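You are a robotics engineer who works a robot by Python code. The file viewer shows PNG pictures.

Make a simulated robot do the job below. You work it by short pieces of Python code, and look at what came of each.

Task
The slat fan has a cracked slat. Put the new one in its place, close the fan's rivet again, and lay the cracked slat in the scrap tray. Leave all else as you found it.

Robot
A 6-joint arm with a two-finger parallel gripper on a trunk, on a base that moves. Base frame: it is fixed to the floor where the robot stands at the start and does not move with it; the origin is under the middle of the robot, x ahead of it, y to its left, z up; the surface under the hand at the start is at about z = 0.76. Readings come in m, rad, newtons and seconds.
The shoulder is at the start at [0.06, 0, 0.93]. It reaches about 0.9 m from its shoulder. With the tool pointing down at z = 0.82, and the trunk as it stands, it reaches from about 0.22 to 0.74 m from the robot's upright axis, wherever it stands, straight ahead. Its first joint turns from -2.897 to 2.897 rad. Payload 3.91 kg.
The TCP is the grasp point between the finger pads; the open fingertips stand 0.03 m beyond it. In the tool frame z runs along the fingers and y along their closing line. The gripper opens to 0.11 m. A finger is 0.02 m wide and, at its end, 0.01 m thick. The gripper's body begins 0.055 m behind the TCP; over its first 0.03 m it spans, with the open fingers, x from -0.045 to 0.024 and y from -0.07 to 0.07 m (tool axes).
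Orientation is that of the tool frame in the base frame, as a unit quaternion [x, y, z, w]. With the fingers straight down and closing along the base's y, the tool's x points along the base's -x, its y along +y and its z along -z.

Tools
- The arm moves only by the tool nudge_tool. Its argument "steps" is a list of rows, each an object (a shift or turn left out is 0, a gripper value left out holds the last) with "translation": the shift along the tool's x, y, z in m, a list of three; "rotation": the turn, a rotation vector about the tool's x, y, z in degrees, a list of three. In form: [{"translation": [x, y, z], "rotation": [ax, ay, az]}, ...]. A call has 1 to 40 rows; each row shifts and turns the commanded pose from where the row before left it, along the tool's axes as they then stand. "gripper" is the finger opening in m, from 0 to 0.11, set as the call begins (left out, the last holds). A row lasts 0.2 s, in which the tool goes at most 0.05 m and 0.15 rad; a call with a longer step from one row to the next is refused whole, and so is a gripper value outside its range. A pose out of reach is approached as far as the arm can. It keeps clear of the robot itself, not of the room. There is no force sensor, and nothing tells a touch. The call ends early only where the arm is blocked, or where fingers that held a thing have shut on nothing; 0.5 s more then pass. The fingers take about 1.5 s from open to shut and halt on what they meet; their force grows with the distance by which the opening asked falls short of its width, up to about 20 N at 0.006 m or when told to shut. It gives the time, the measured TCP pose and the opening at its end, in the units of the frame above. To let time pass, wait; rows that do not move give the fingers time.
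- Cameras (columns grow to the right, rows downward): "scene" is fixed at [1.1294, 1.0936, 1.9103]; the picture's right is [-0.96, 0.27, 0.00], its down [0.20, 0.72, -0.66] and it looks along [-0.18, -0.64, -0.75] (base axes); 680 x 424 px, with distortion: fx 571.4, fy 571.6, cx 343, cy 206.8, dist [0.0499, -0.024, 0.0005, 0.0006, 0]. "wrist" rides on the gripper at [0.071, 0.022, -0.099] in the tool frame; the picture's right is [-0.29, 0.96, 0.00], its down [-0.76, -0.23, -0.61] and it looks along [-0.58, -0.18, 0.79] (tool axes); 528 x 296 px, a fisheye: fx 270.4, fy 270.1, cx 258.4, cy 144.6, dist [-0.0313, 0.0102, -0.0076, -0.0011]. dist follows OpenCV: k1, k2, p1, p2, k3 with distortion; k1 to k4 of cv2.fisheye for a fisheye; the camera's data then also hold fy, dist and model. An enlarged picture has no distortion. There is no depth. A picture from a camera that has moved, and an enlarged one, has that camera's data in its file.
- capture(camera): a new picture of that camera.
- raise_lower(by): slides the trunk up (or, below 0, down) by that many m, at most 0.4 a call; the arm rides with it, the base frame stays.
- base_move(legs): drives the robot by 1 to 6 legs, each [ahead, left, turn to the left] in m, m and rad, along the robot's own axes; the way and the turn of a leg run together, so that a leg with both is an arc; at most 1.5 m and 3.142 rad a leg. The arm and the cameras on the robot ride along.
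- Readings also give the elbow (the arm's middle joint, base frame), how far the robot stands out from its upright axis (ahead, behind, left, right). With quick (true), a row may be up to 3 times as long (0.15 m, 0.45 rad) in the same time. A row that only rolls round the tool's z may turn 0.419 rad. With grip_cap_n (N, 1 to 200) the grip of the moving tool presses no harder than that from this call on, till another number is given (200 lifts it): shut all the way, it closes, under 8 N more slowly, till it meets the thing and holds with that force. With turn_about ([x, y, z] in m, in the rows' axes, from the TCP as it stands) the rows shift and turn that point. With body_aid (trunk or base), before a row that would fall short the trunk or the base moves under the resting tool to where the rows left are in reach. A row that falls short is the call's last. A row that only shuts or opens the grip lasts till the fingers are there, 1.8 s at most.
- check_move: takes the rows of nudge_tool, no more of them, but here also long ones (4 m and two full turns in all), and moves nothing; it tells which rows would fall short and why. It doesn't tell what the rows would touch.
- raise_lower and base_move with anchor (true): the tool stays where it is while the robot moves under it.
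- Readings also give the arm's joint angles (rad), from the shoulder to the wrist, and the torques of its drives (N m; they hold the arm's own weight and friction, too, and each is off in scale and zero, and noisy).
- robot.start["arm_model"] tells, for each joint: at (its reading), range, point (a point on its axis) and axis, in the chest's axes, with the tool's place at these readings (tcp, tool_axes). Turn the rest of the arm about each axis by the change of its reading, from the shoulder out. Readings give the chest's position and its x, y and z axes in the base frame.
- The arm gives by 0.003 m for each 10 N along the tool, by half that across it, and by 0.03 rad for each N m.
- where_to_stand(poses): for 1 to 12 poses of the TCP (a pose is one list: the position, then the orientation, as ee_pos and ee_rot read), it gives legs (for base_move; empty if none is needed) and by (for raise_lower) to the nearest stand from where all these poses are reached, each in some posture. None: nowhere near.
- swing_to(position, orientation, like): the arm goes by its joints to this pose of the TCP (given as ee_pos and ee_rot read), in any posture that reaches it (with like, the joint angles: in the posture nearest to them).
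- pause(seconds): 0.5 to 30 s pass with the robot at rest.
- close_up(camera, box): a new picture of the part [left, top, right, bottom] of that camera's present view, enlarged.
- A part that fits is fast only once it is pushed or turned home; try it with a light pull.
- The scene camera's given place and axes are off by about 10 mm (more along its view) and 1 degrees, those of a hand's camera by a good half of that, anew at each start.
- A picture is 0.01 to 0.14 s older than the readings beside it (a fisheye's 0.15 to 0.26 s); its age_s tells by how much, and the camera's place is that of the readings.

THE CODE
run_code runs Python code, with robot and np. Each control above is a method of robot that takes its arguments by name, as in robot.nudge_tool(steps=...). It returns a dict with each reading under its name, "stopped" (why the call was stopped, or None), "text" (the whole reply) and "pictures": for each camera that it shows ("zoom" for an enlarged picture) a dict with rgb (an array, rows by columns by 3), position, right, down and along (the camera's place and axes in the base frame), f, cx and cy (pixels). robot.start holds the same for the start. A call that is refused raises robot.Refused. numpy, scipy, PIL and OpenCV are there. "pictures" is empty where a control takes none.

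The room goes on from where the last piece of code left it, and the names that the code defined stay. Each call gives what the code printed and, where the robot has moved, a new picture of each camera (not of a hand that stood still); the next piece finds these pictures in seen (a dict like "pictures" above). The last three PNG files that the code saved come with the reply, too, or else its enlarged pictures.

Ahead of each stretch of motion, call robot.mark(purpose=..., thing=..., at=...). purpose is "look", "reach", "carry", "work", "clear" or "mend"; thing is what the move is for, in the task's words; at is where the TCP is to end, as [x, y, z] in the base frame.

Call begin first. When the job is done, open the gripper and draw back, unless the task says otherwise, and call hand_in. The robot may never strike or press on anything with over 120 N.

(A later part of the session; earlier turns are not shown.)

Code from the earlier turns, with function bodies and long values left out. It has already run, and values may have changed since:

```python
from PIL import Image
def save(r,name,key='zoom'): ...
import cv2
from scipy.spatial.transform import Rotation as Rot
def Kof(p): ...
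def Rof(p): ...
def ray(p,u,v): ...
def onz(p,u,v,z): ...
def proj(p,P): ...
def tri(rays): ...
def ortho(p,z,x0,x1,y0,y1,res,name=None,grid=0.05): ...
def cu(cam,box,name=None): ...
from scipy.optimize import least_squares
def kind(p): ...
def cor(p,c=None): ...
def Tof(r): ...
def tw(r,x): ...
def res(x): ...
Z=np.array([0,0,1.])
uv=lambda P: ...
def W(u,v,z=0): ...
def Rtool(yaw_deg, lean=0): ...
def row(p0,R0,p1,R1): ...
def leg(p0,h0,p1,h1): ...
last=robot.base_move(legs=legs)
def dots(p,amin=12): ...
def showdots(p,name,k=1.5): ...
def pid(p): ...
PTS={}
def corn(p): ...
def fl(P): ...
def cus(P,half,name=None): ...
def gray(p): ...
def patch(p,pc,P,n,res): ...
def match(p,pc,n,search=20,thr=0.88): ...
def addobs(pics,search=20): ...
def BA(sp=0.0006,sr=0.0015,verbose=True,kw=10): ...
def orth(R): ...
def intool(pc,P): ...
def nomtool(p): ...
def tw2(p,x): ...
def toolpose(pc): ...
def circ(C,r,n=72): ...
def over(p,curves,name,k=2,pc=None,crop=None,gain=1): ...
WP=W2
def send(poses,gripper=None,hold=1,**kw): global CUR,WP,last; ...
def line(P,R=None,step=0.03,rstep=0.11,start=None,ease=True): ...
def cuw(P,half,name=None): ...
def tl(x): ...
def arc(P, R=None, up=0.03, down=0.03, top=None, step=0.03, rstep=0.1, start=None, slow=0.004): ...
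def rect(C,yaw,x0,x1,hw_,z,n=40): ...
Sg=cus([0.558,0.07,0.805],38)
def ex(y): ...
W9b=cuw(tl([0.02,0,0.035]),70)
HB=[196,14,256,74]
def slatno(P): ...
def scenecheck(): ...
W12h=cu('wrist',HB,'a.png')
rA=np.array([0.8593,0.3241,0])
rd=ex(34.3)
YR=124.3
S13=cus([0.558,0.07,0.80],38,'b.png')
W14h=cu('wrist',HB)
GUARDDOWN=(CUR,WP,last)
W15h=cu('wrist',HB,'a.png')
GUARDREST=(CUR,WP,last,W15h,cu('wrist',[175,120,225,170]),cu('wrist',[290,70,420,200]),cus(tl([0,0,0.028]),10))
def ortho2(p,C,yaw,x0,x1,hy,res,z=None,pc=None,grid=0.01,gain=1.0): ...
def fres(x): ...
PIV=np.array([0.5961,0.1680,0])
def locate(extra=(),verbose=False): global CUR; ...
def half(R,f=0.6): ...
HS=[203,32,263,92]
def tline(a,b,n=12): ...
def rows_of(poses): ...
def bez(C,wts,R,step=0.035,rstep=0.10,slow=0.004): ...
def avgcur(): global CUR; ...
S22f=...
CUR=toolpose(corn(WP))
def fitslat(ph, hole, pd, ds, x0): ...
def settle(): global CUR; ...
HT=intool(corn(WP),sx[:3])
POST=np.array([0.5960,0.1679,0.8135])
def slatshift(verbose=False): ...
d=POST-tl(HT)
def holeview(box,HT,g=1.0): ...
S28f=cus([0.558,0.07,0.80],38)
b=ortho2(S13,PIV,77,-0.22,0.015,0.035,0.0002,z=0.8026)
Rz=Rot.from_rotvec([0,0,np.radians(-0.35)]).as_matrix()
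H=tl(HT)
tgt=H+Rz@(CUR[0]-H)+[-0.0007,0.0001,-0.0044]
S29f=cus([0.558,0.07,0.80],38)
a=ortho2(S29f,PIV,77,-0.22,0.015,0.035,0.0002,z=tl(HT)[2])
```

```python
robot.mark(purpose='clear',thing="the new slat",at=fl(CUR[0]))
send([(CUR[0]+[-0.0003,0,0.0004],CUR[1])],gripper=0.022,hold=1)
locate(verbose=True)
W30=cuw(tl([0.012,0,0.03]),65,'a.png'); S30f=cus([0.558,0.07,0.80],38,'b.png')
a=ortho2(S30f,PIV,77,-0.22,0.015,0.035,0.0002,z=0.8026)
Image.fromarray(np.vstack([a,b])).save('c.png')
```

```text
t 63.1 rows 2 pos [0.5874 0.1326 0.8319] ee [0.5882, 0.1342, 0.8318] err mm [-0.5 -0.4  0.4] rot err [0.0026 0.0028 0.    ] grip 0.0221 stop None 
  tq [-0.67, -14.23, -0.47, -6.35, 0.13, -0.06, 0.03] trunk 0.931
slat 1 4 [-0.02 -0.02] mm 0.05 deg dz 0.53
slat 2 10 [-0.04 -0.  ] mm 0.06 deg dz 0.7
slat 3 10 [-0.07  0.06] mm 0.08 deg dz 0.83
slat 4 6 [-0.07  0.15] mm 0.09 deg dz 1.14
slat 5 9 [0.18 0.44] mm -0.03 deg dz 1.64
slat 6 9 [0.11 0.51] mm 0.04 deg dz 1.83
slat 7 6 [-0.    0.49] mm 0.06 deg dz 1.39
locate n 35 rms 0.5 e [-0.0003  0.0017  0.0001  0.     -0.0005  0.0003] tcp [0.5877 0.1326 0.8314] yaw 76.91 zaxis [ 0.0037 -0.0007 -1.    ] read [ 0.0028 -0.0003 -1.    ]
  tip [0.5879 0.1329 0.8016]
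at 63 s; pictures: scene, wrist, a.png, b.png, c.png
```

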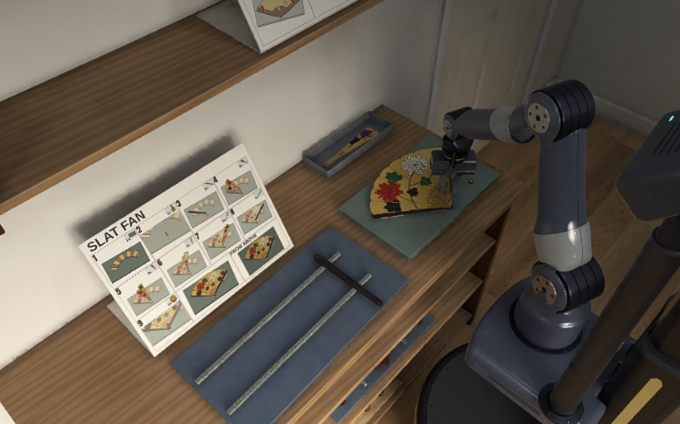

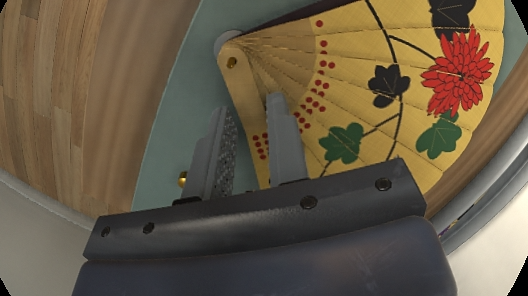

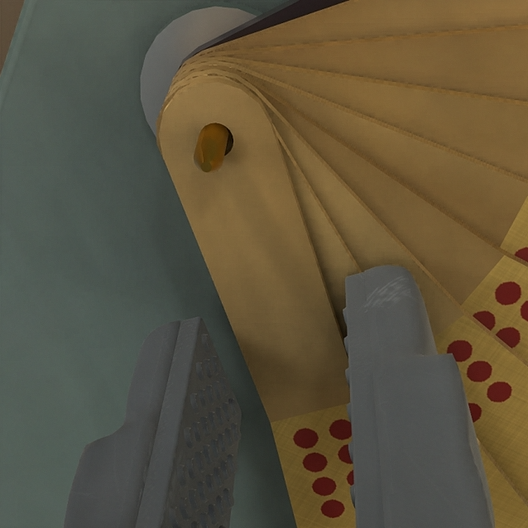

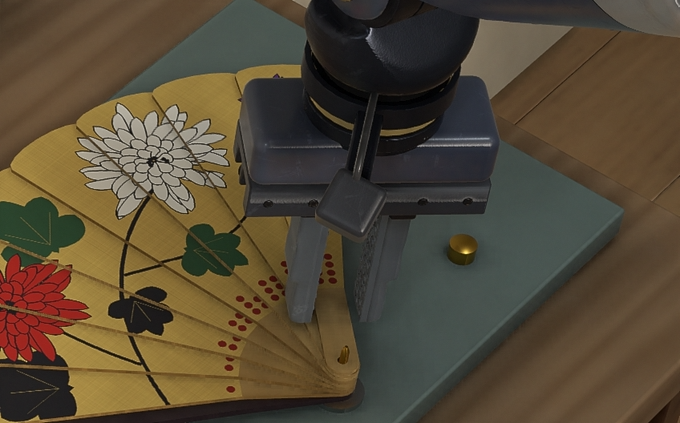

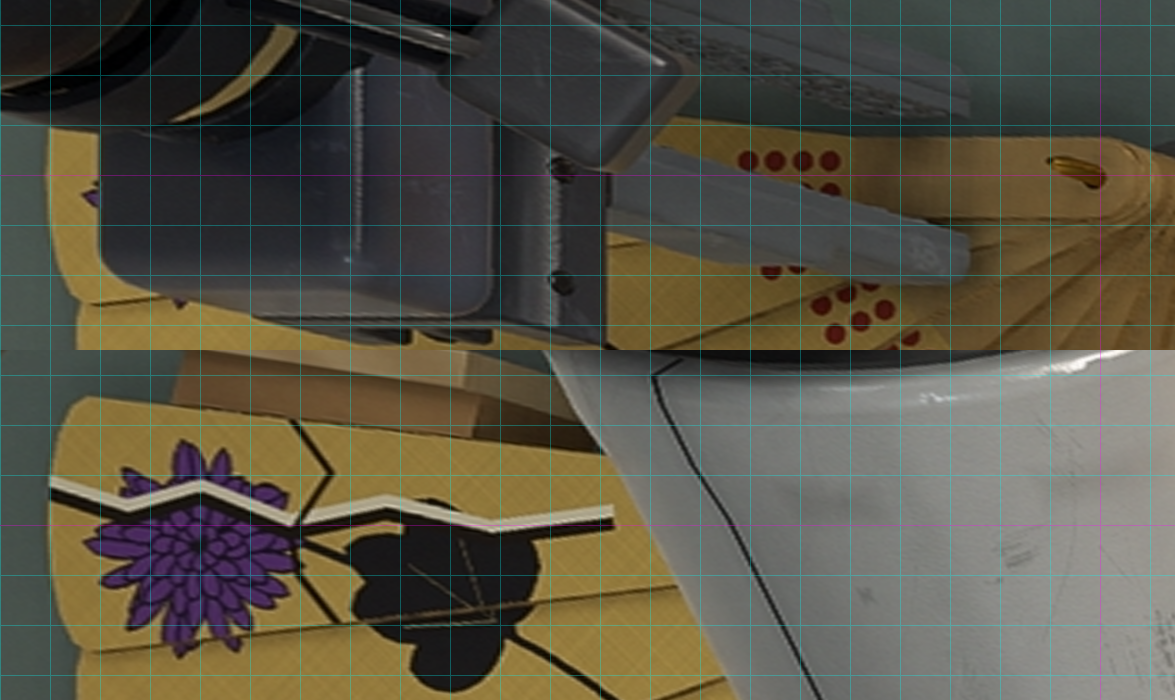

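```python
tgt=np.array([0.8886,0.3702,0.814])
robot.mark(purpose='reach',thing="the fan's top guard",at=fl(tgt-Z*0.008))
CUR=(CUR[0],Tof(last)[1])
send(arc(tgt,Rtool(YR),top=0.868,step=0.038),gripper=0.025); settle()
W31h=cu('wrist',HB,'a.png'); W31r=cu('wrist',[175,120,225,170]); S31=cus(GUARDREST[0][0]+GUARDREST[0][1]@np.array([0,0,0.028]),10)
Image.fromarray(np.hstack([W31r['rgb'],GUARDREST[4]['rgb']])).save('b.png')
S31f=cus([0.558,0.07,0.80],38)
a=ortho2(S31f,PIV,77,-0.22,0.015,0.035,0.0002,z=0.8026)
Image.fromarray(np.vstack([a,b,ortho2(S22f,PIV,77,-0.22,0.015,0.045,0.0002,z=0.8026)])).save('c.png')
```

```text
t 67.5 rows 18 pos [0.8907 0.3688 0.8145] ee [0.8893, 0.371, 0.8161] err mm [ 2.1 -1.4  0.5] rot err [-0.0004 -0.0019  0.0025] grip 0.025 stop None 
  tq [-0.36, -14.97, -0.43, -6.33, 0.12, 0.06, -0.01] trunk 0.9291
cur [0.8905 0.3689 0.8145] 124.10258363513624 [ 0.0007 -0.0007 -1.    ]
at 68 s; pictures: scene, wrist, a.png, b.png, c.png
```

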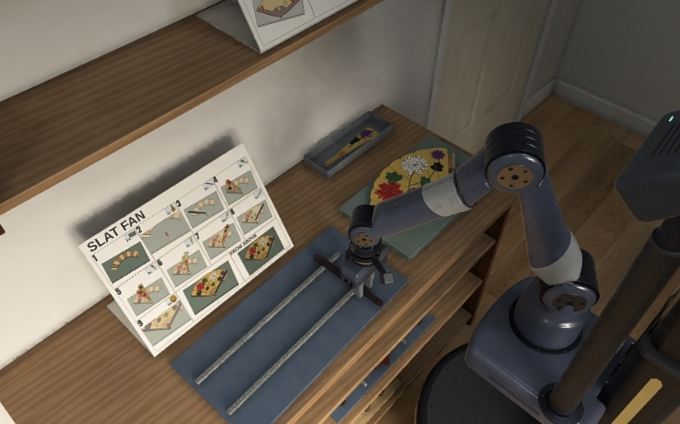

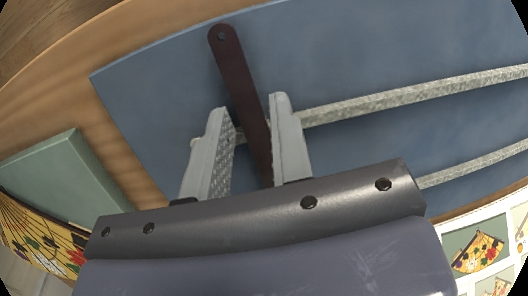

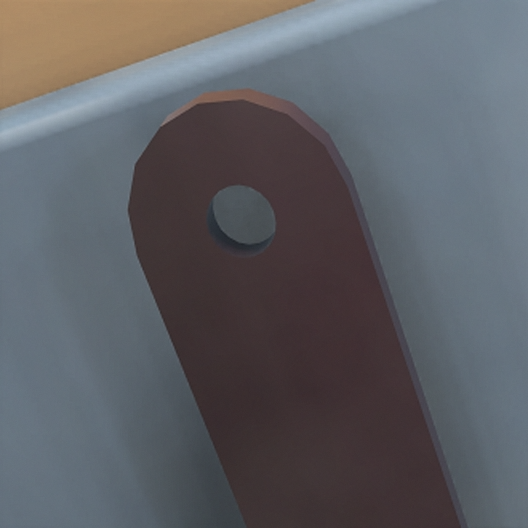

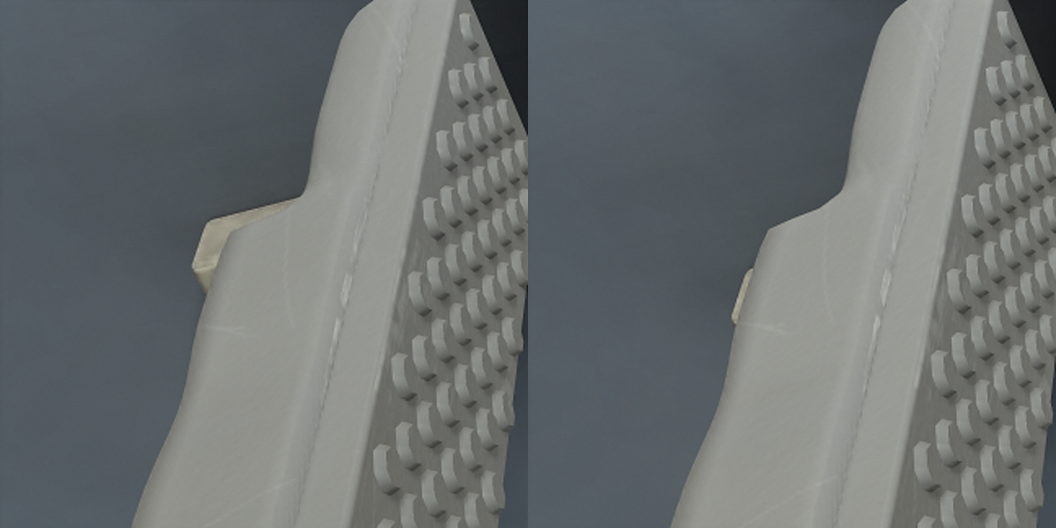

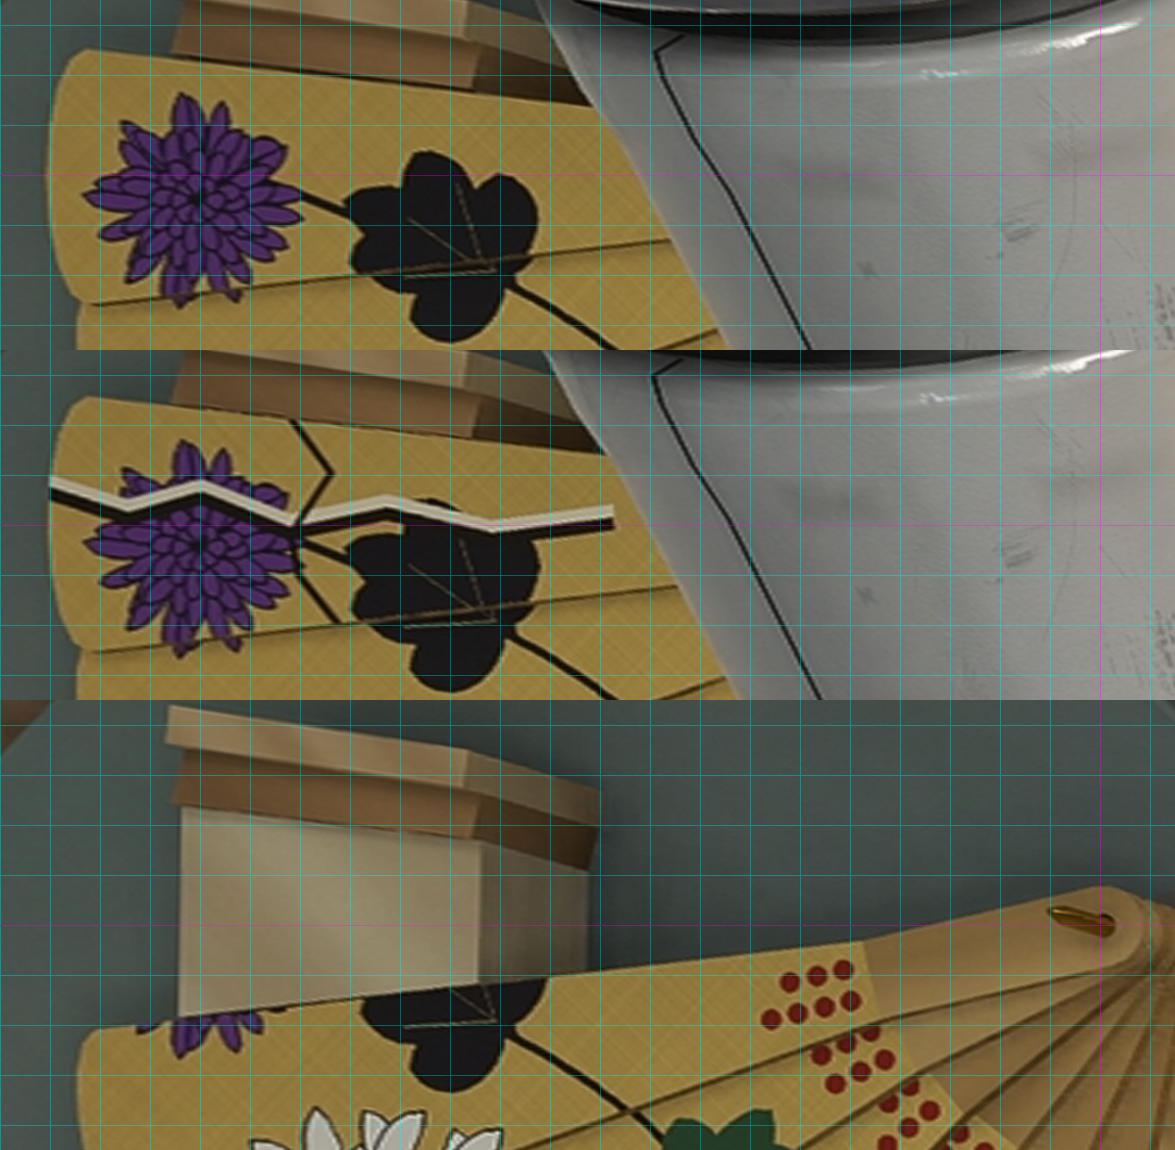

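```python
def toolortho(p,z,xc,yc=0,h=0.0115,res=0.00006):
    a=np.arange(-h,h,res); X,Y=np.meshgrid(xc+a,yc+a); o,R=nomtool(p)
    q=proj(cor(p),o+np.c_[X.ravel(),Y.ravel(),np.full(X.size,z)]@R.T).astype(np.float32)
    im=cv2.remap(p['rgb'],q[:,0].reshape(X.shape),q[:,1].reshape(X.shape),cv2.INTER_CUBIC).astype(np.float32)
    f=im[...,0]/(im[...,1]+1); return cv2.GaussianBlur((f>1.0).astype(np.float32),(0,0),4)
def guardfit(p,z0):
    ref=toolortho(W15h,0.0275,0.048); x=np.array([0.048,0,z0])
    f=lambda x: (toolortho(p,x[2],x[0],x[1])-ref)[::3,::3].ravel()
    for it in range(12):
        r=f(x); J=np.array([(f(x+d)-f(x-d))/2 for d in np.diag([1e-4,1e-4,4e-4])]).T
        x=x-np.linalg.lstsq(J,r,rcond=None)[0]*[1e-4,1e-4,4e-4]
    d=x-[0.048,0,0.0275]; print('guard against the let-go pose, tool mm',(d*1000).round(2),'rms',np.sqrt(np.mean(r**2))); return d
print('held:');guardfit(W14h,0.0275)
d=guardfit(W31h,0.0365)
assert 0.006<d[2]<0.012
tgt=tl(d+[0,0.0003,0.0001])
send(line(tgt,half(Rtool(YR)),step=0.003)); settle()
W32h=cu('wrist',HB,'a.png'); d=guardfit(W32h,0.0275); S32=cus(GUARDREST[0][0]+GUARDREST[0][1]@np.array([0,0,0.028]),10)
Image.fromarray(np.vstack([S32['rgb'],GUARDREST[6]['rgb']])).save('b.png')
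```

```text
held:
guard against the let-go pose, tool mm [-0.22 -0.55  0.69] rms 0.009026999
guard against the let-go pose, tool mm [ 0.88 -2.42  7.63] rms 0.009133022
t 68.4 rows 4 pos [0.8891 0.3689 0.8064] ee [0.8878, 0.3691, 0.8062] err mm [ 0.8  0.5 -0.4] rot err [0.0014 0.0011 0.0021] grip 0.025 stop None 
  tq [-0.96, -14.58, -0.24, -6.47, 0.1, -0.1, 0.03] trunk 0.9291
cur [0.8892 0.3689 0.8064] 124.07589676357098 [-0.0007 -0.0001 -1.    ]
guard against the let-go pose, tool mm [ 0.08 -0.3   2.76] rms 0.008313484
at 68 s; pictures: scene, wrist, a.png, b.png
```

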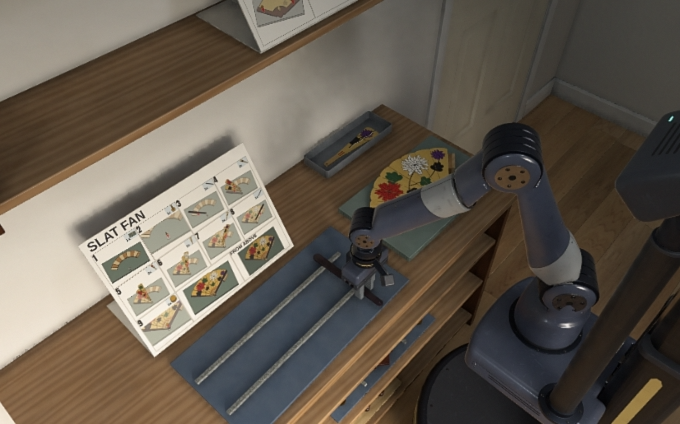

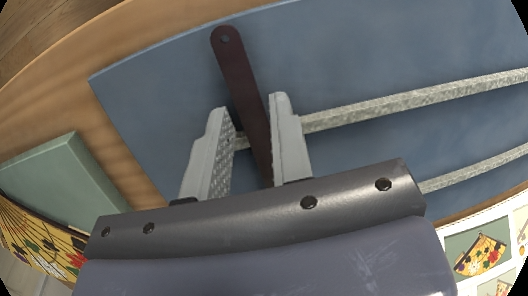

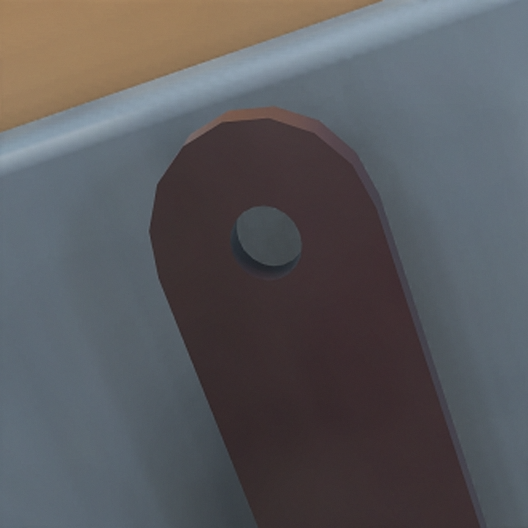

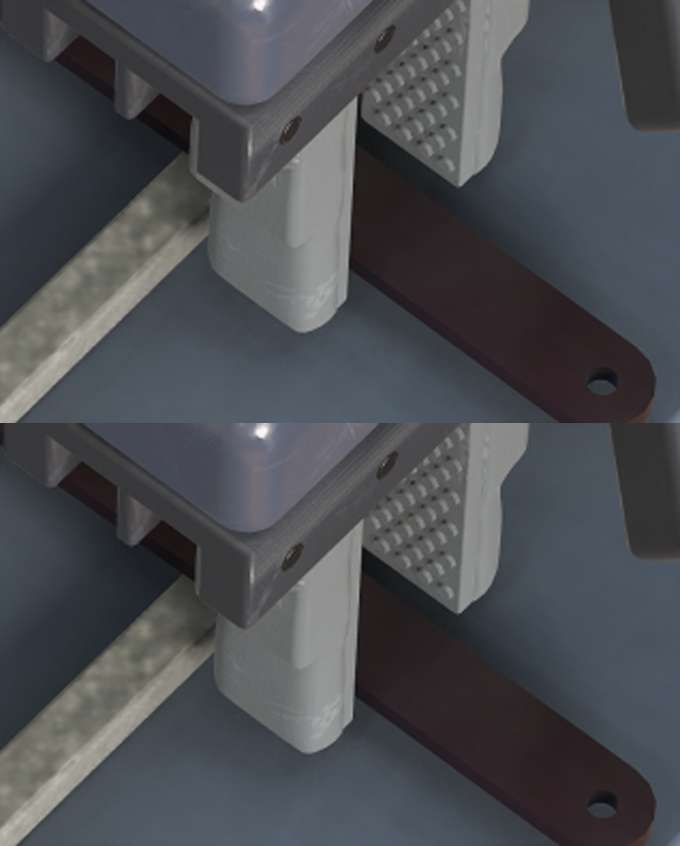

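```python
def shift(pa,pb,box):
    T=gray(pa)[box[1]:box[3],box[0]:box[2]]; C=cv2.matchTemplate(gray(pb),T,cv2.TM_CCOEFF_NORMED); j,i=np.unravel_index(C.argmax(),C.shape)
    di=0.5*(C[j,i-1]-C[j,i+1])/(C[j,i-1]-2*C[j,i]+C[j,i+1]); dj=0.5*(C[j-1,i]-C[j+1,i])/(C[j-1,i]-2*C[j,i]+C[j+1,i])
    return np.array([i+di-box[0],j+dj-box[1]])
G6=GUARDREST[6]
sb=shift(G6,S32,(240,20,410,170)); sl=shift(G6,S32,(280,270,360,340)); sr=shift(G6,S32,(400,110,505,195)); sw=shift(W15h,W32h,(140,110,400,310)); print(sb,sl,sr,sw)
Pf=tl([0.005,0,0.025]); Ph=tl([0.048,0,0.0275])
def f(t): return np.r_[proj(corn(S32),Pf+t)[0]-proj(corn(S32),Pf)[0]-(sl+sr)/2, proj(corn(W32h),Ph-t)[0]-proj(corn(W32h),Ph)[0]-sw]
s=least_squares(f,np.zeros(3),x_scale=0.001); print('hand now minus let-go pose, mm',s.x*1000,'tool',CUR[1].T@s.x*1000,s.fun)
```

```text
[-3.8161 -2.6854] [-5.7531  2.3344] [ 0.6728 -4.0152] [ 1.1636 -9.899 ]
hand now minus let-go pose, mm [ 0.0154 -1.0509 -1.3081] tool [-0.8795 -0.5752  1.3082] [ 0.2074  0.0506 -0.0675 -0.0593]
at 68 s; pictures: none, as the robot has not moved
```

```python
Wold=GUARDREST[1]; Wr_old=GUARDREST[5]; Wr_new=cu('wrist',[290,70,420,200])
L=[(W32h,Ph,sw,0.5)]
for n in ('bluec','matc2'):
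    u,v=proj(corn(WP),PTS[n])[0].astype(int); L.append((WP,PTS[n],shift(Wold,WP,(u-12,v-12,u+13,v+13)),0.15))
for t in (0.10,0.14,0.19):
    P=rA+t*rd+Z*0.775; u,v=proj(corn(Wr_new),P)[0].astype(int)
    if 30<u<495 and 30<v<495: L.append((Wr_new,P,shift(Wr_old,Wr_new,(u-28,v-28,u+29,v+29)),0.3))
for l in L: print(l[2])
def f(x):
    Rm=Rot.from_rotvec(x[3:]).as_matrix()
    return np.r_[np.concatenate([(proj(corn(p),P)[0]-proj(corn(p),CUR[0]+x[:3]+Rm@(P-CUR[0]))[0]-sh)/sg for p,P,sh,sg in L]),x[3:]/0.004]
s=least_squares(f,np.zeros(6),x_scale=0.001); print('hand now minus let-go pose, mm',s.x*1000,s.fun.round(1),np.sqrt(np.diag(np.linalg.inv(s.jac.T@s.jac)))*1000)
```

```text
[ 1.1636 -9.899 ]
[ 1.0876 -1.2728]
[ 1.366  -1.5698]
[-6.0841 -7.1948]
[-8.1257 -7.7567]
hand now minus let-go pose, mm [ 0.1408  0.1389  2.6037  0.1454 -2.8059  0.1194] [-1.2  0.3  1.6 -0.1 -1.6 -0.4  3.7 -1.4 -1.8  1.1  0.  -0.7  0. ] [0.0429 0.0542 0.0645 2.0395 0.9722 0.4353]
at 68 s; pictures: 384_zoom.png
```

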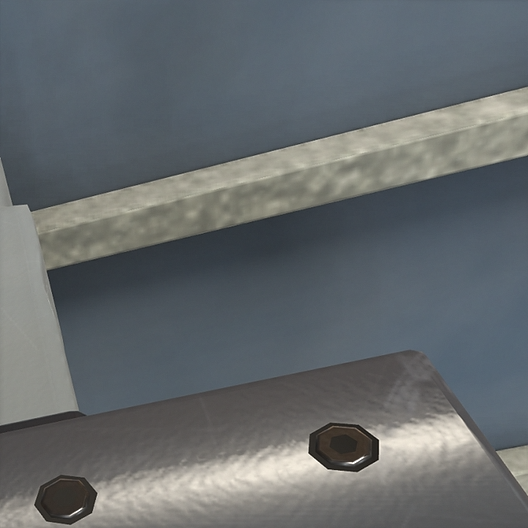

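```python
print(W32h['age_s'],WP['age_s'],S32['age_s'])
for k in range(4):
    r=robot.close_up(camera='wrist',box=HB); p=r['pictures']['zoom']; print(p['age_s'],shift(W32h,p,(140,100,400,310)),r.get('time_s'),r['text'])
p=cus(GUARDREST[0][0]+GUARDREST[0][1]@np.array([0,0,0.028]),10); print(p['age_s'],shift(S32,p,(240,20,410,170)))
print(GUARDDOWN[2]['joint angles'],GUARDDOWN[2]['chest position']);print(GUARDREST[2]['joint angles'],GUARDREST[2]['chest position']); print(last['joint angles'],last['chest position'])
```

```text
0.225 0.225 0.016
0.225 [-0.0005 -0.0044] None 7.15 times; it has an f, cx and cy of its own
0.225 [ 0.0007 -0.0099] None 7.15 times; it has an f, cx and cy of its own
0.225 [ 0.0012 -0.0068] None 7.15 times; it has an f, cx and cy of its own
0.225 [-0.0026 -0.0062] None 7.15 times; it has an f, cx and cy of its own
0.016 [-0.0028  0.002 ]
[-0.585, 0.597, 0.0, 1.656, -0.003, 0.887, 0.56] [0.471, 0.5917, 0.9302]
[-0.585, 0.599, 0.0, 1.656, -0.003, 0.887, 0.56] [0.471, 0.5917, 0.9302]
[-0.581, 0.599, 0.0, 1.655, 0.002, 0.887, 0.555] [0.4713, 0.5921, 0.9291]
at 68 s; pictures: 387_zoom.png, 388_zoom.png, 389_zoom.png
```

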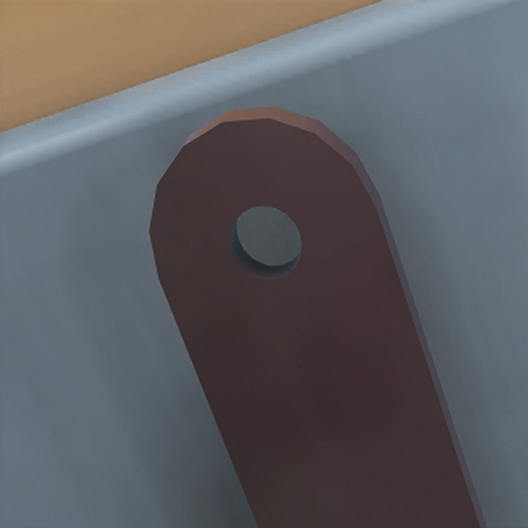

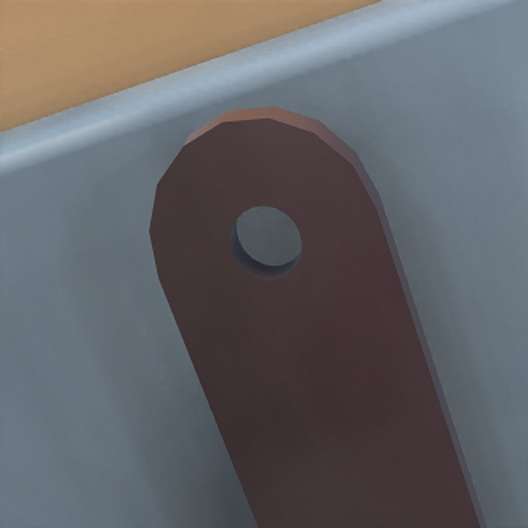

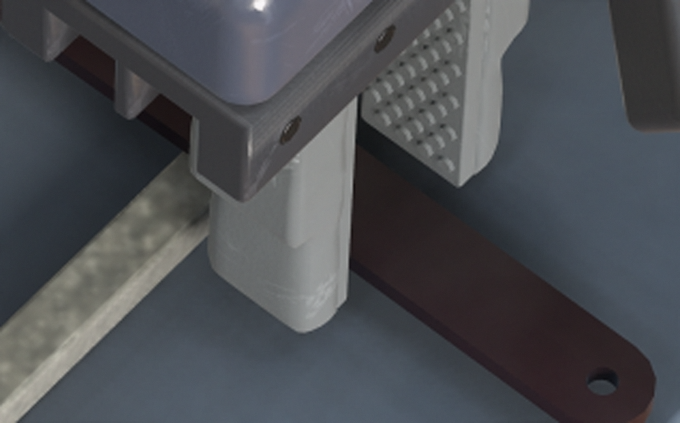

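```python
send([],gripper=0.0,hold=3); settle()
W33h=cu('wrist',HB,'a.png'); d=guardfit(W33h,0.0275); W33=cuw(tl([0,0,0.03]),36,'b.png'); S33=cus([0.915,0.335,0.78],34,'c.png')
print(shift(W14h,W33h,(140,110,400,310)))
```

```text
t 69.4 rows 3 pos [0.8885 0.3682 0.807 ] ee [0.8886, 0.3689, 0.8083] err mm [-0.7 -0.7  0.6] rot err [ 0.0001  0.0005 -0.0016] grip 0.0156 stop None 
  tq [-0.46, -14.63, -0.02, -6.25, 0.12, 0.0, -0.02] trunk 0.9291
cur [0.8883 0.3682 0.8069] 124.10867273407058 [-0.0014  0.0006 -1.    ]
guard against the let-go pose, tool mm [ 0.31 -0.7   0.27] rms 0.013041234
[-6.1959 -5.5765]
at 69 s; pictures: scene, wrist, a.png, b.png, c.png
```

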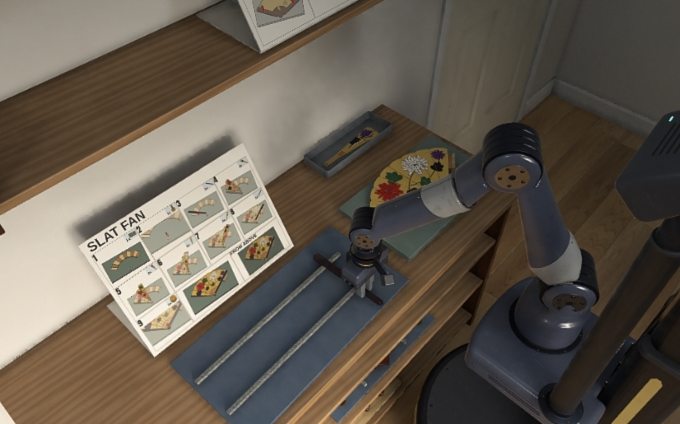

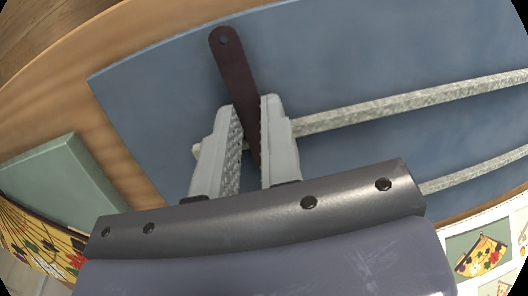

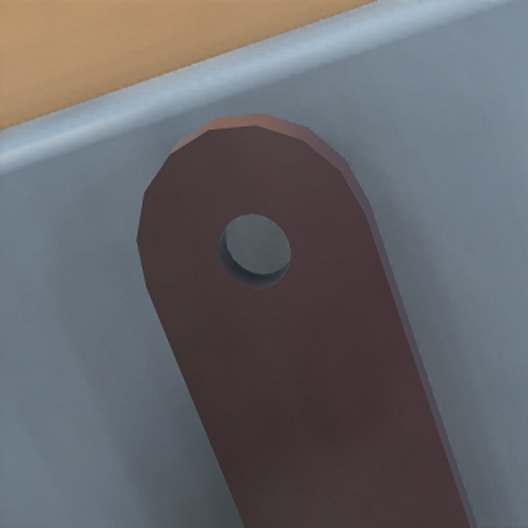

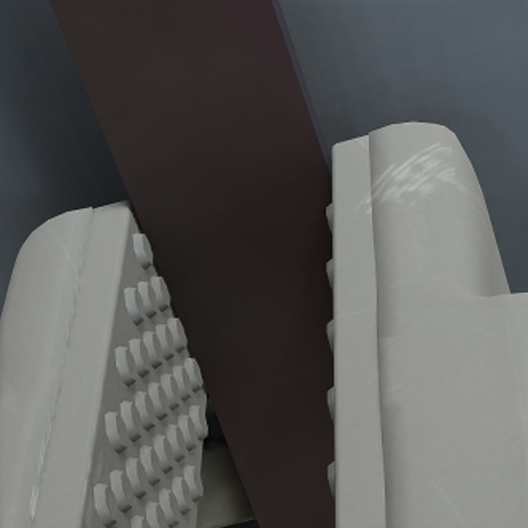

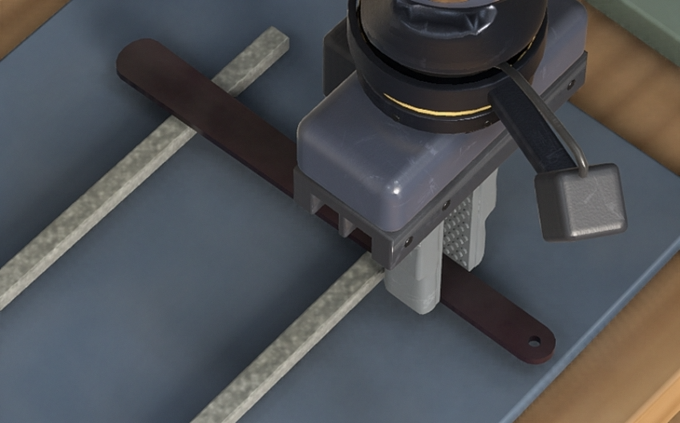

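```python
def toolpt(p,u,v,z):
    o,R=nomtool(p); c,dv=ray(cor(p),u,v); c=R.T@(c-o); dv=R.T@dv; return c+dv*(z-c[2])/dv[2]
GT=toolpt(W33h,254.3,251,0.027); print(GT,toolpt(W12h,260.5,256.5,0.027))
R=Rtool(69.45); tgt=POST-R@np.array([GT[0],GT[1],0]); tgt[2]=0.8485
robot.mark(purpose='carry',thing="the fan's top guard",at=fl(tgt))
avgcur()
send(arc(tgt+[0.0006,0.0006,0],R,top=0.872,step=0.035,slow=0.003),hold=2)
W34h,S34=holeview(HB,GT,1.4); S34f=cus([0.558,0.07,0.81],38,'c.png')
```

```text
[ 0.0491 -0.0002  0.027 ] [0.0487 0.0001 0.027 ]
t 74.1 rows 21 pos [0.5779 0.1234 0.8482] ee [0.5778, 0.1249, 0.8475] err mm [-1.6  1.  -0.3] rot err [-0.0029  0.0039 -0.0047] grip 0.0156 stop None 
  tq [-0.82, -14.64, -0.15, -7.0, 0.11, 0.04, 0.02] trunk 0.9299
locate n 45 rms 0.46 e [-0.0009  0.0031  0.0007 -0.0004 -0.      0.0012] tcp [0.5774 0.1227 0.8473] yaw 69.79 zaxis [ 0.0058  0.0002 -1.    ] read [ 0.0049  0.0034 -1.    ]
  tip [0.5777 0.123  0.8175]
hole [0.5944 0.1689 0.8204] off mm [-1.6  1.   6.9]
at 74 s; pictures: scene, wrist, a.png, b.png, c.png
```

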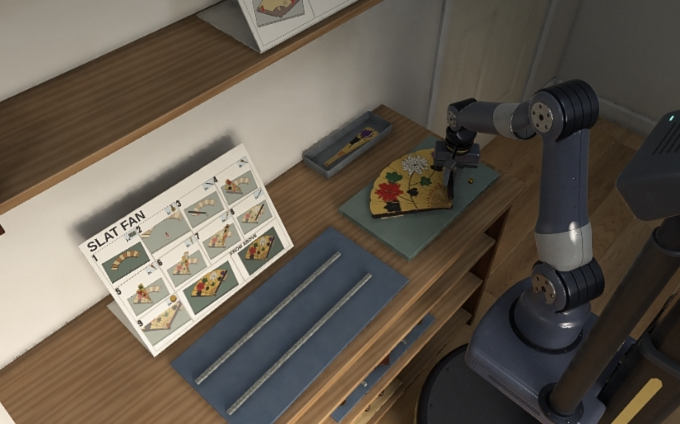

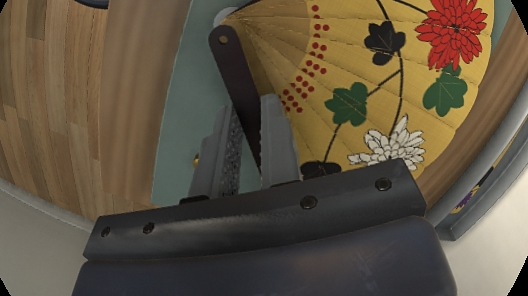

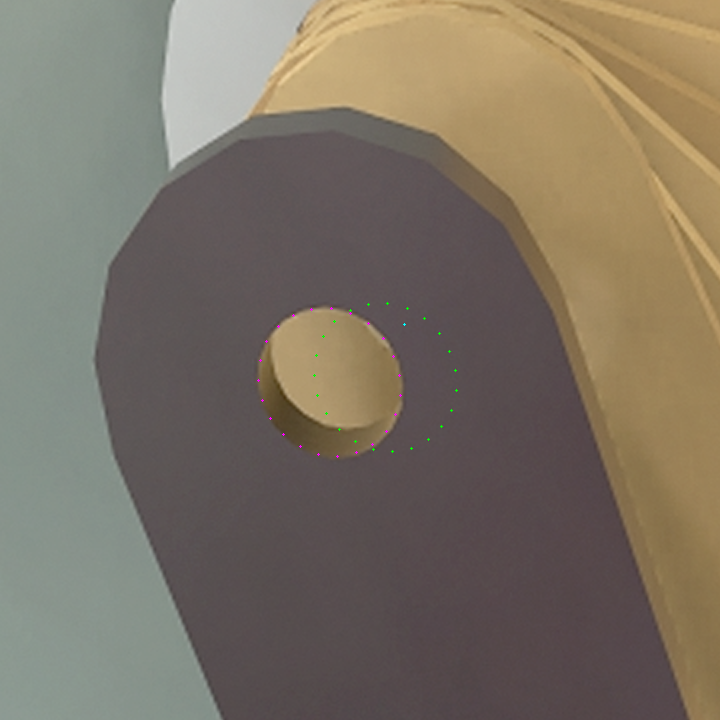

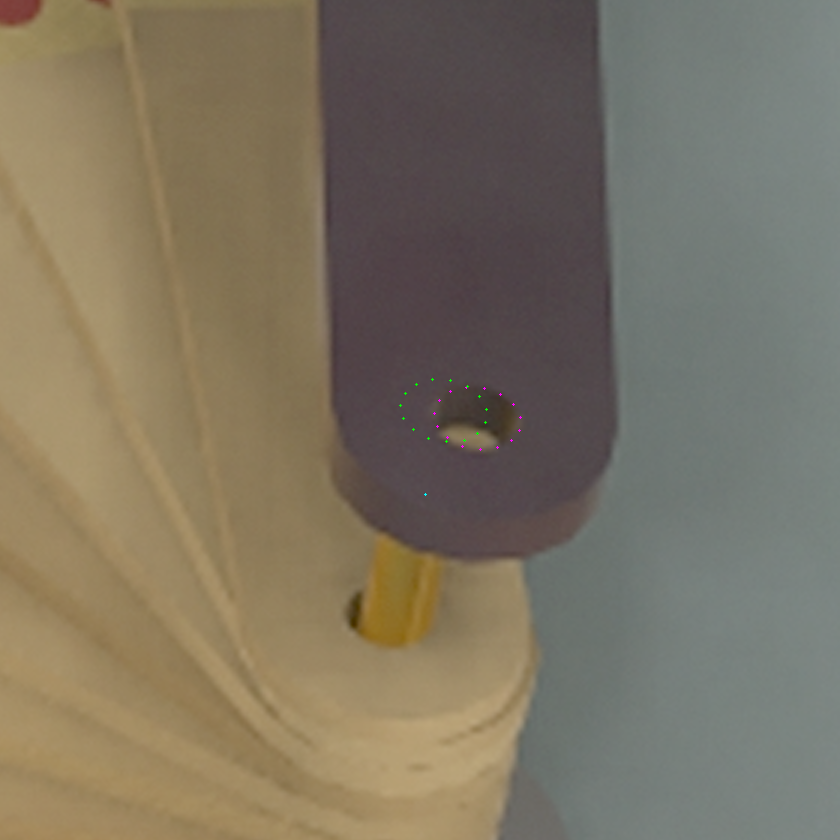

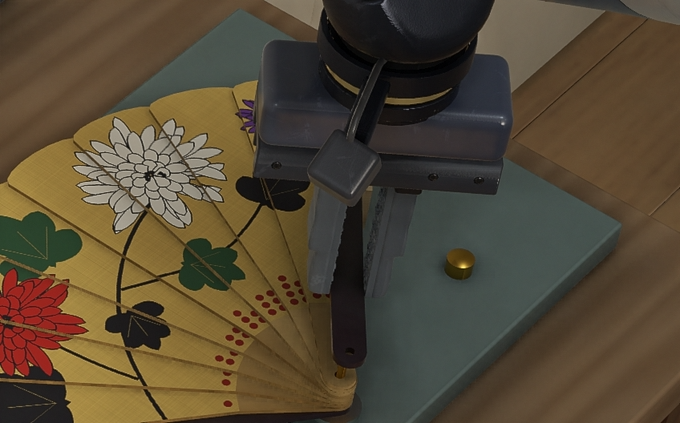

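```python
Rz=Rot.from_rotvec([0,0,np.radians(-0.5)]).as_matrix(); H=tl(GT)
tgt=H+Rz@(CUR[0]-H)+[0.0013,-0.0008,-0.0032]
send(line(tgt,Rz@CUR[1],step=0.002,ease=False),hold=2)
W35h,S35=holeview(HB,GT,1.4)
```

```text
t 75.0 rows 4 pos [0.5784 0.1227 0.8429] ee [0.5794, 0.1208, 0.8431] err mm [ 0.1  0.6 -1.2] rot err [0.0021 0.0001 0.0015] grip 0.0156 stop None 
  tq [-0.6, -14.41, -0.06, -6.76, 0.1, 0.0, 0.01] trunk 0.9299
locate n 44 rms 0.51 e [ 0.0001  0.0018 -0.0001  0.0008  0.0006  0.0002] tcp [0.5789 0.1216 0.8431] yaw 69.28 zaxis [ 0.0051  0.0003 -1.    ] read [ 0.0022  0.0039 -1.    ]
  tip [0.5792 0.1219 0.8133]
hole [0.5963 0.1677 0.8162] off mm [ 0.3 -0.2  2.7]
at 75 s; pictures: scene, wrist, a.png, b.png
```

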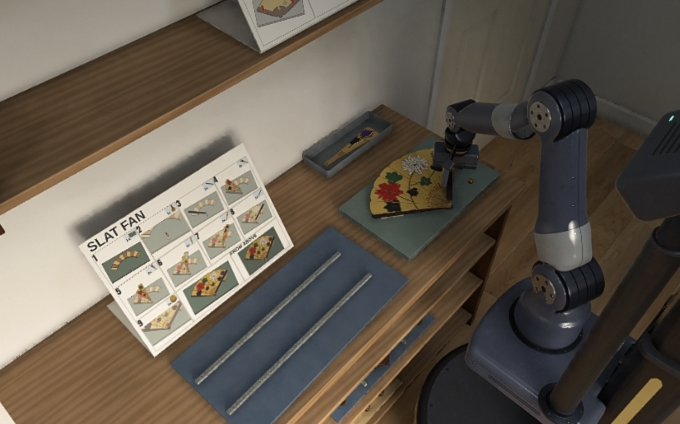

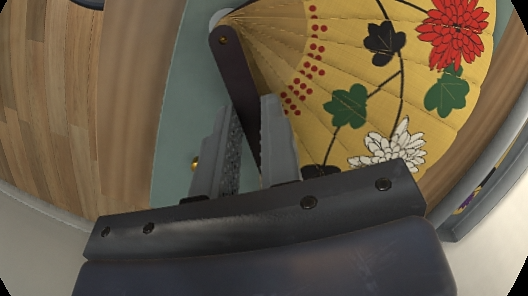

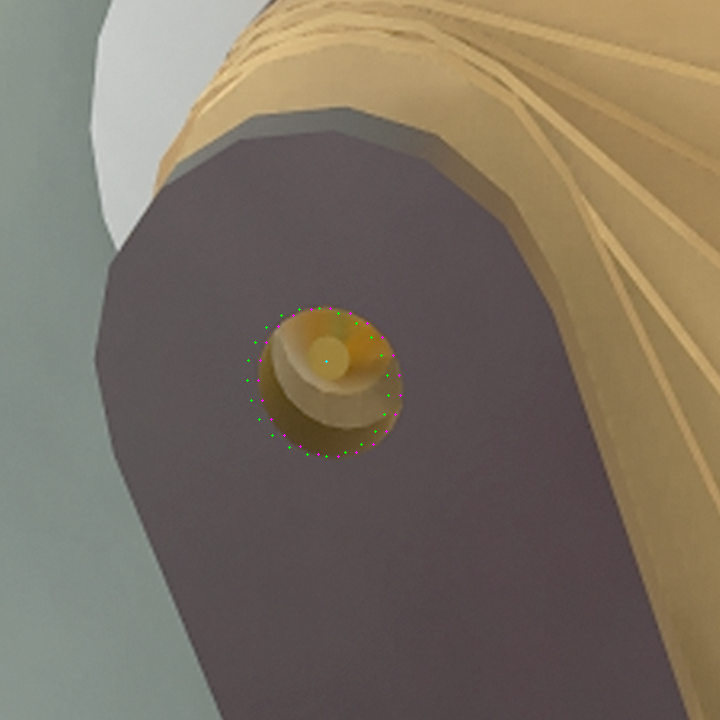

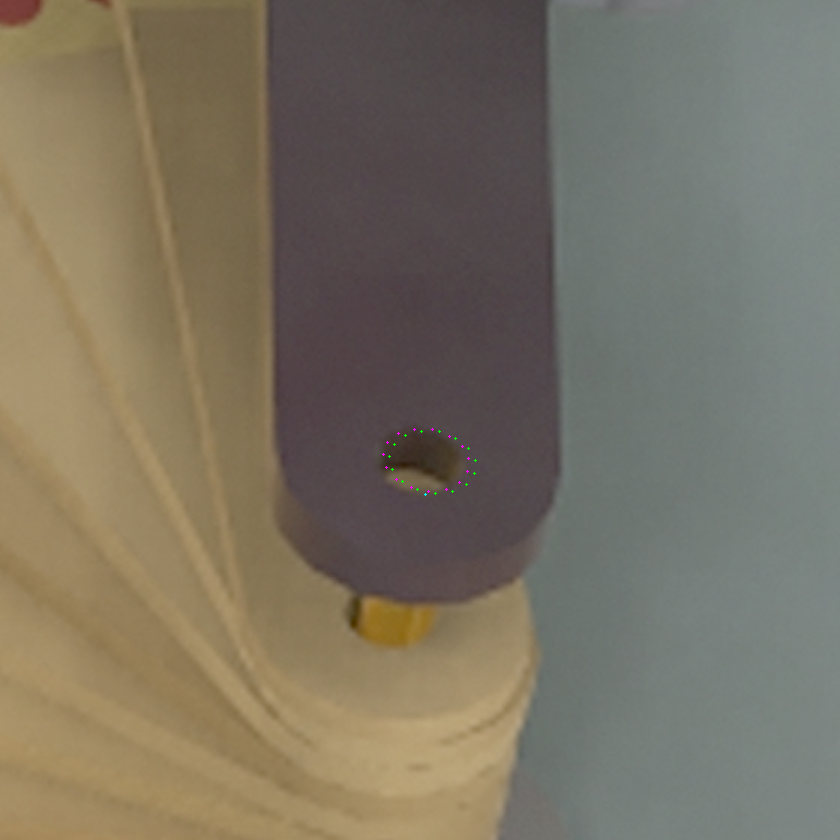

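```python
tgt=CUR[0]+[-0.0005,0.0002,-0.0092]
robot.mark(purpose='carry',thing="the fan's top guard",at=fl(tgt))
p1=CUR[0]+[-0.0005,0.0002,-0.0015]
send([(p1,CUR[1])]+line(tgt,step=0.0016,ease=False,start=(p1,CUR[1])),hold=2)
W36h,S36=holeview(HB,GT,1.4); slatshift(True); W36=cuw(tl([-0.01,0,0.03]),60,'c.png')
```

```text
t 76.7 rows 8 pos [0.578  0.1219 0.8341] ee [0.5789, 0.1234, 0.8342] err mm [-0.5  0.1  0.2] rot err [0.0007 0.0026 0.001 ] grip 0.0156 stop None 
  tq [-0.62, -14.54, -0.4, -7.15, 0.11, 0.1, 0.02] trunk 0.9299
locate n 43 rms 0.52 e [-0.0018  0.0028 -0.      0.     -0.0006 -0.0004] tcp [0.5786 0.1221 0.8342] yaw 69.32 zaxis [ 0.006   0.0002 -1.    ] read [ 0.0022  0.0039 -1.    ]
  tip [0.5789 0.1224 0.8044]
hole [0.596  0.1682 0.8073] off mm [ 0.   0.3 -6.2]
slat 1 4 [-0.02 -0.02] mm 0.05 deg dz 0.52
slat 2 10 [-0.04 -0.  ] mm 0.06 deg dz 0.7
slat 3 10 [-0.07  0.06] mm 0.08 deg dz 0.82
slat 4 6 [-0.06  0.16] mm 0.08 deg dz 1.14
slat 5 9 [0.19 0.44] mm -0.03 deg dz 1.64
slat 6 9 [0.16 0.53] mm 0.02 deg dz 1.88
slat 7 11 [0.09 0.55] mm 0.03 deg dz 2.13
at 77 s; pictures: scene, wrist, a.png, b.png, c.png
```

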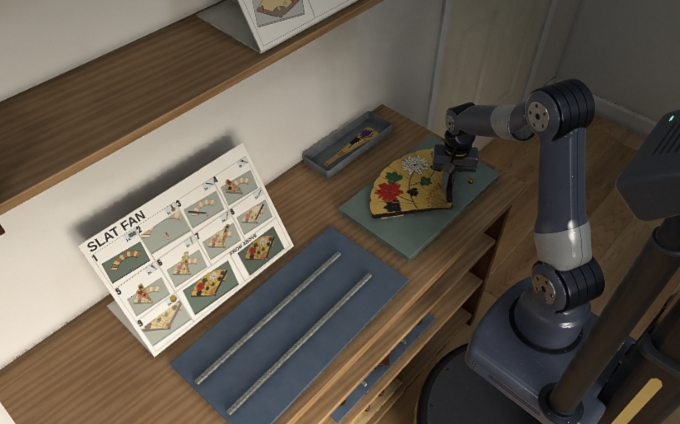

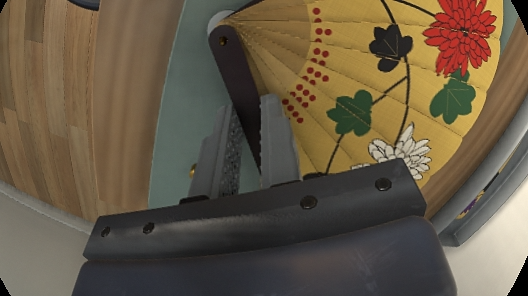

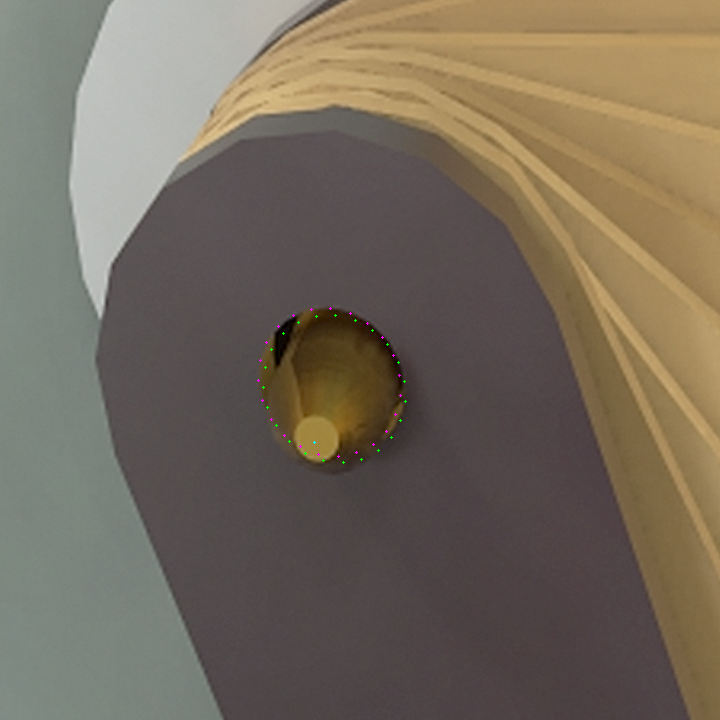

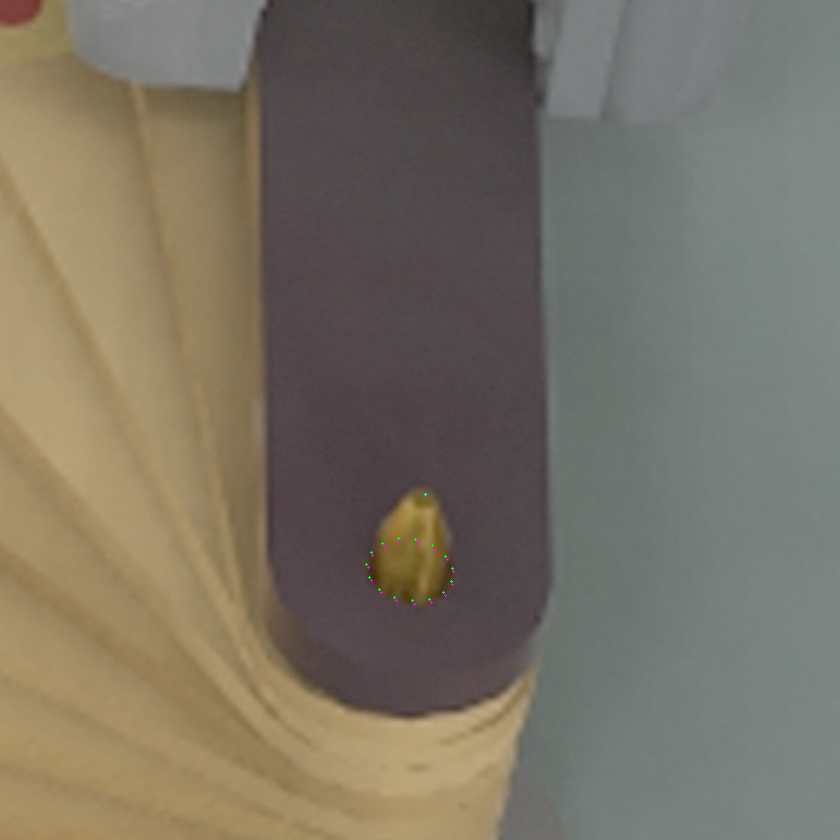

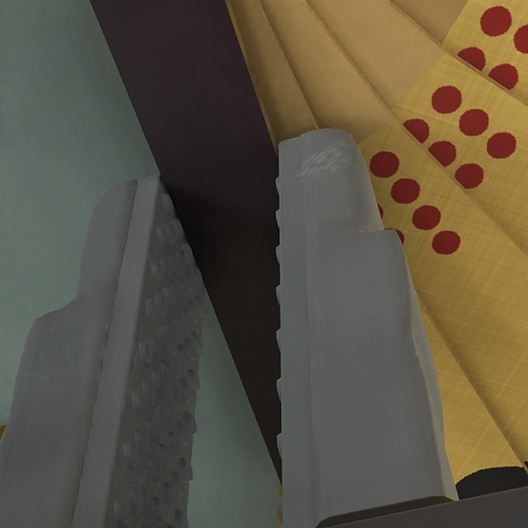

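```python
a=ortho2(W36,PIV,69.2,-0.11,0.0,0.016,0.0001,z=0.8072,gain=1.5); b2=ortho2(W9b,PIV,69.2,-0.11,0.0,0.016,0.0001,z=0.8060,gain=1.5)
S36f=cus([0.558,0.07,0.80],30)
c=ortho2(S36f,PIV,69.2,-0.11,0.0,0.016,0.0001,z=0.8072,gain=1.5); d=ortho2(Sg,PIV,69.2,-0.11,0.0,0.016,0.0001,z=0.8060,gain=1.5)
Image.fromarray(np.vstack([a,b2,c,d])).save('a.png')
Image.fromarray(np.vstack([ortho2(Sg,PIV,69.2,-0.22,-0.1,0.022,0.0001,z=0.8058,gain=1.5),ortho2(S31f,PIV,69.2,-0.22,-0.1,0.022,0.0001,z=0.8058,gain=1.5)])).save('b.png')
```

```text
at 77 s; pictures: a.png, b.png
```

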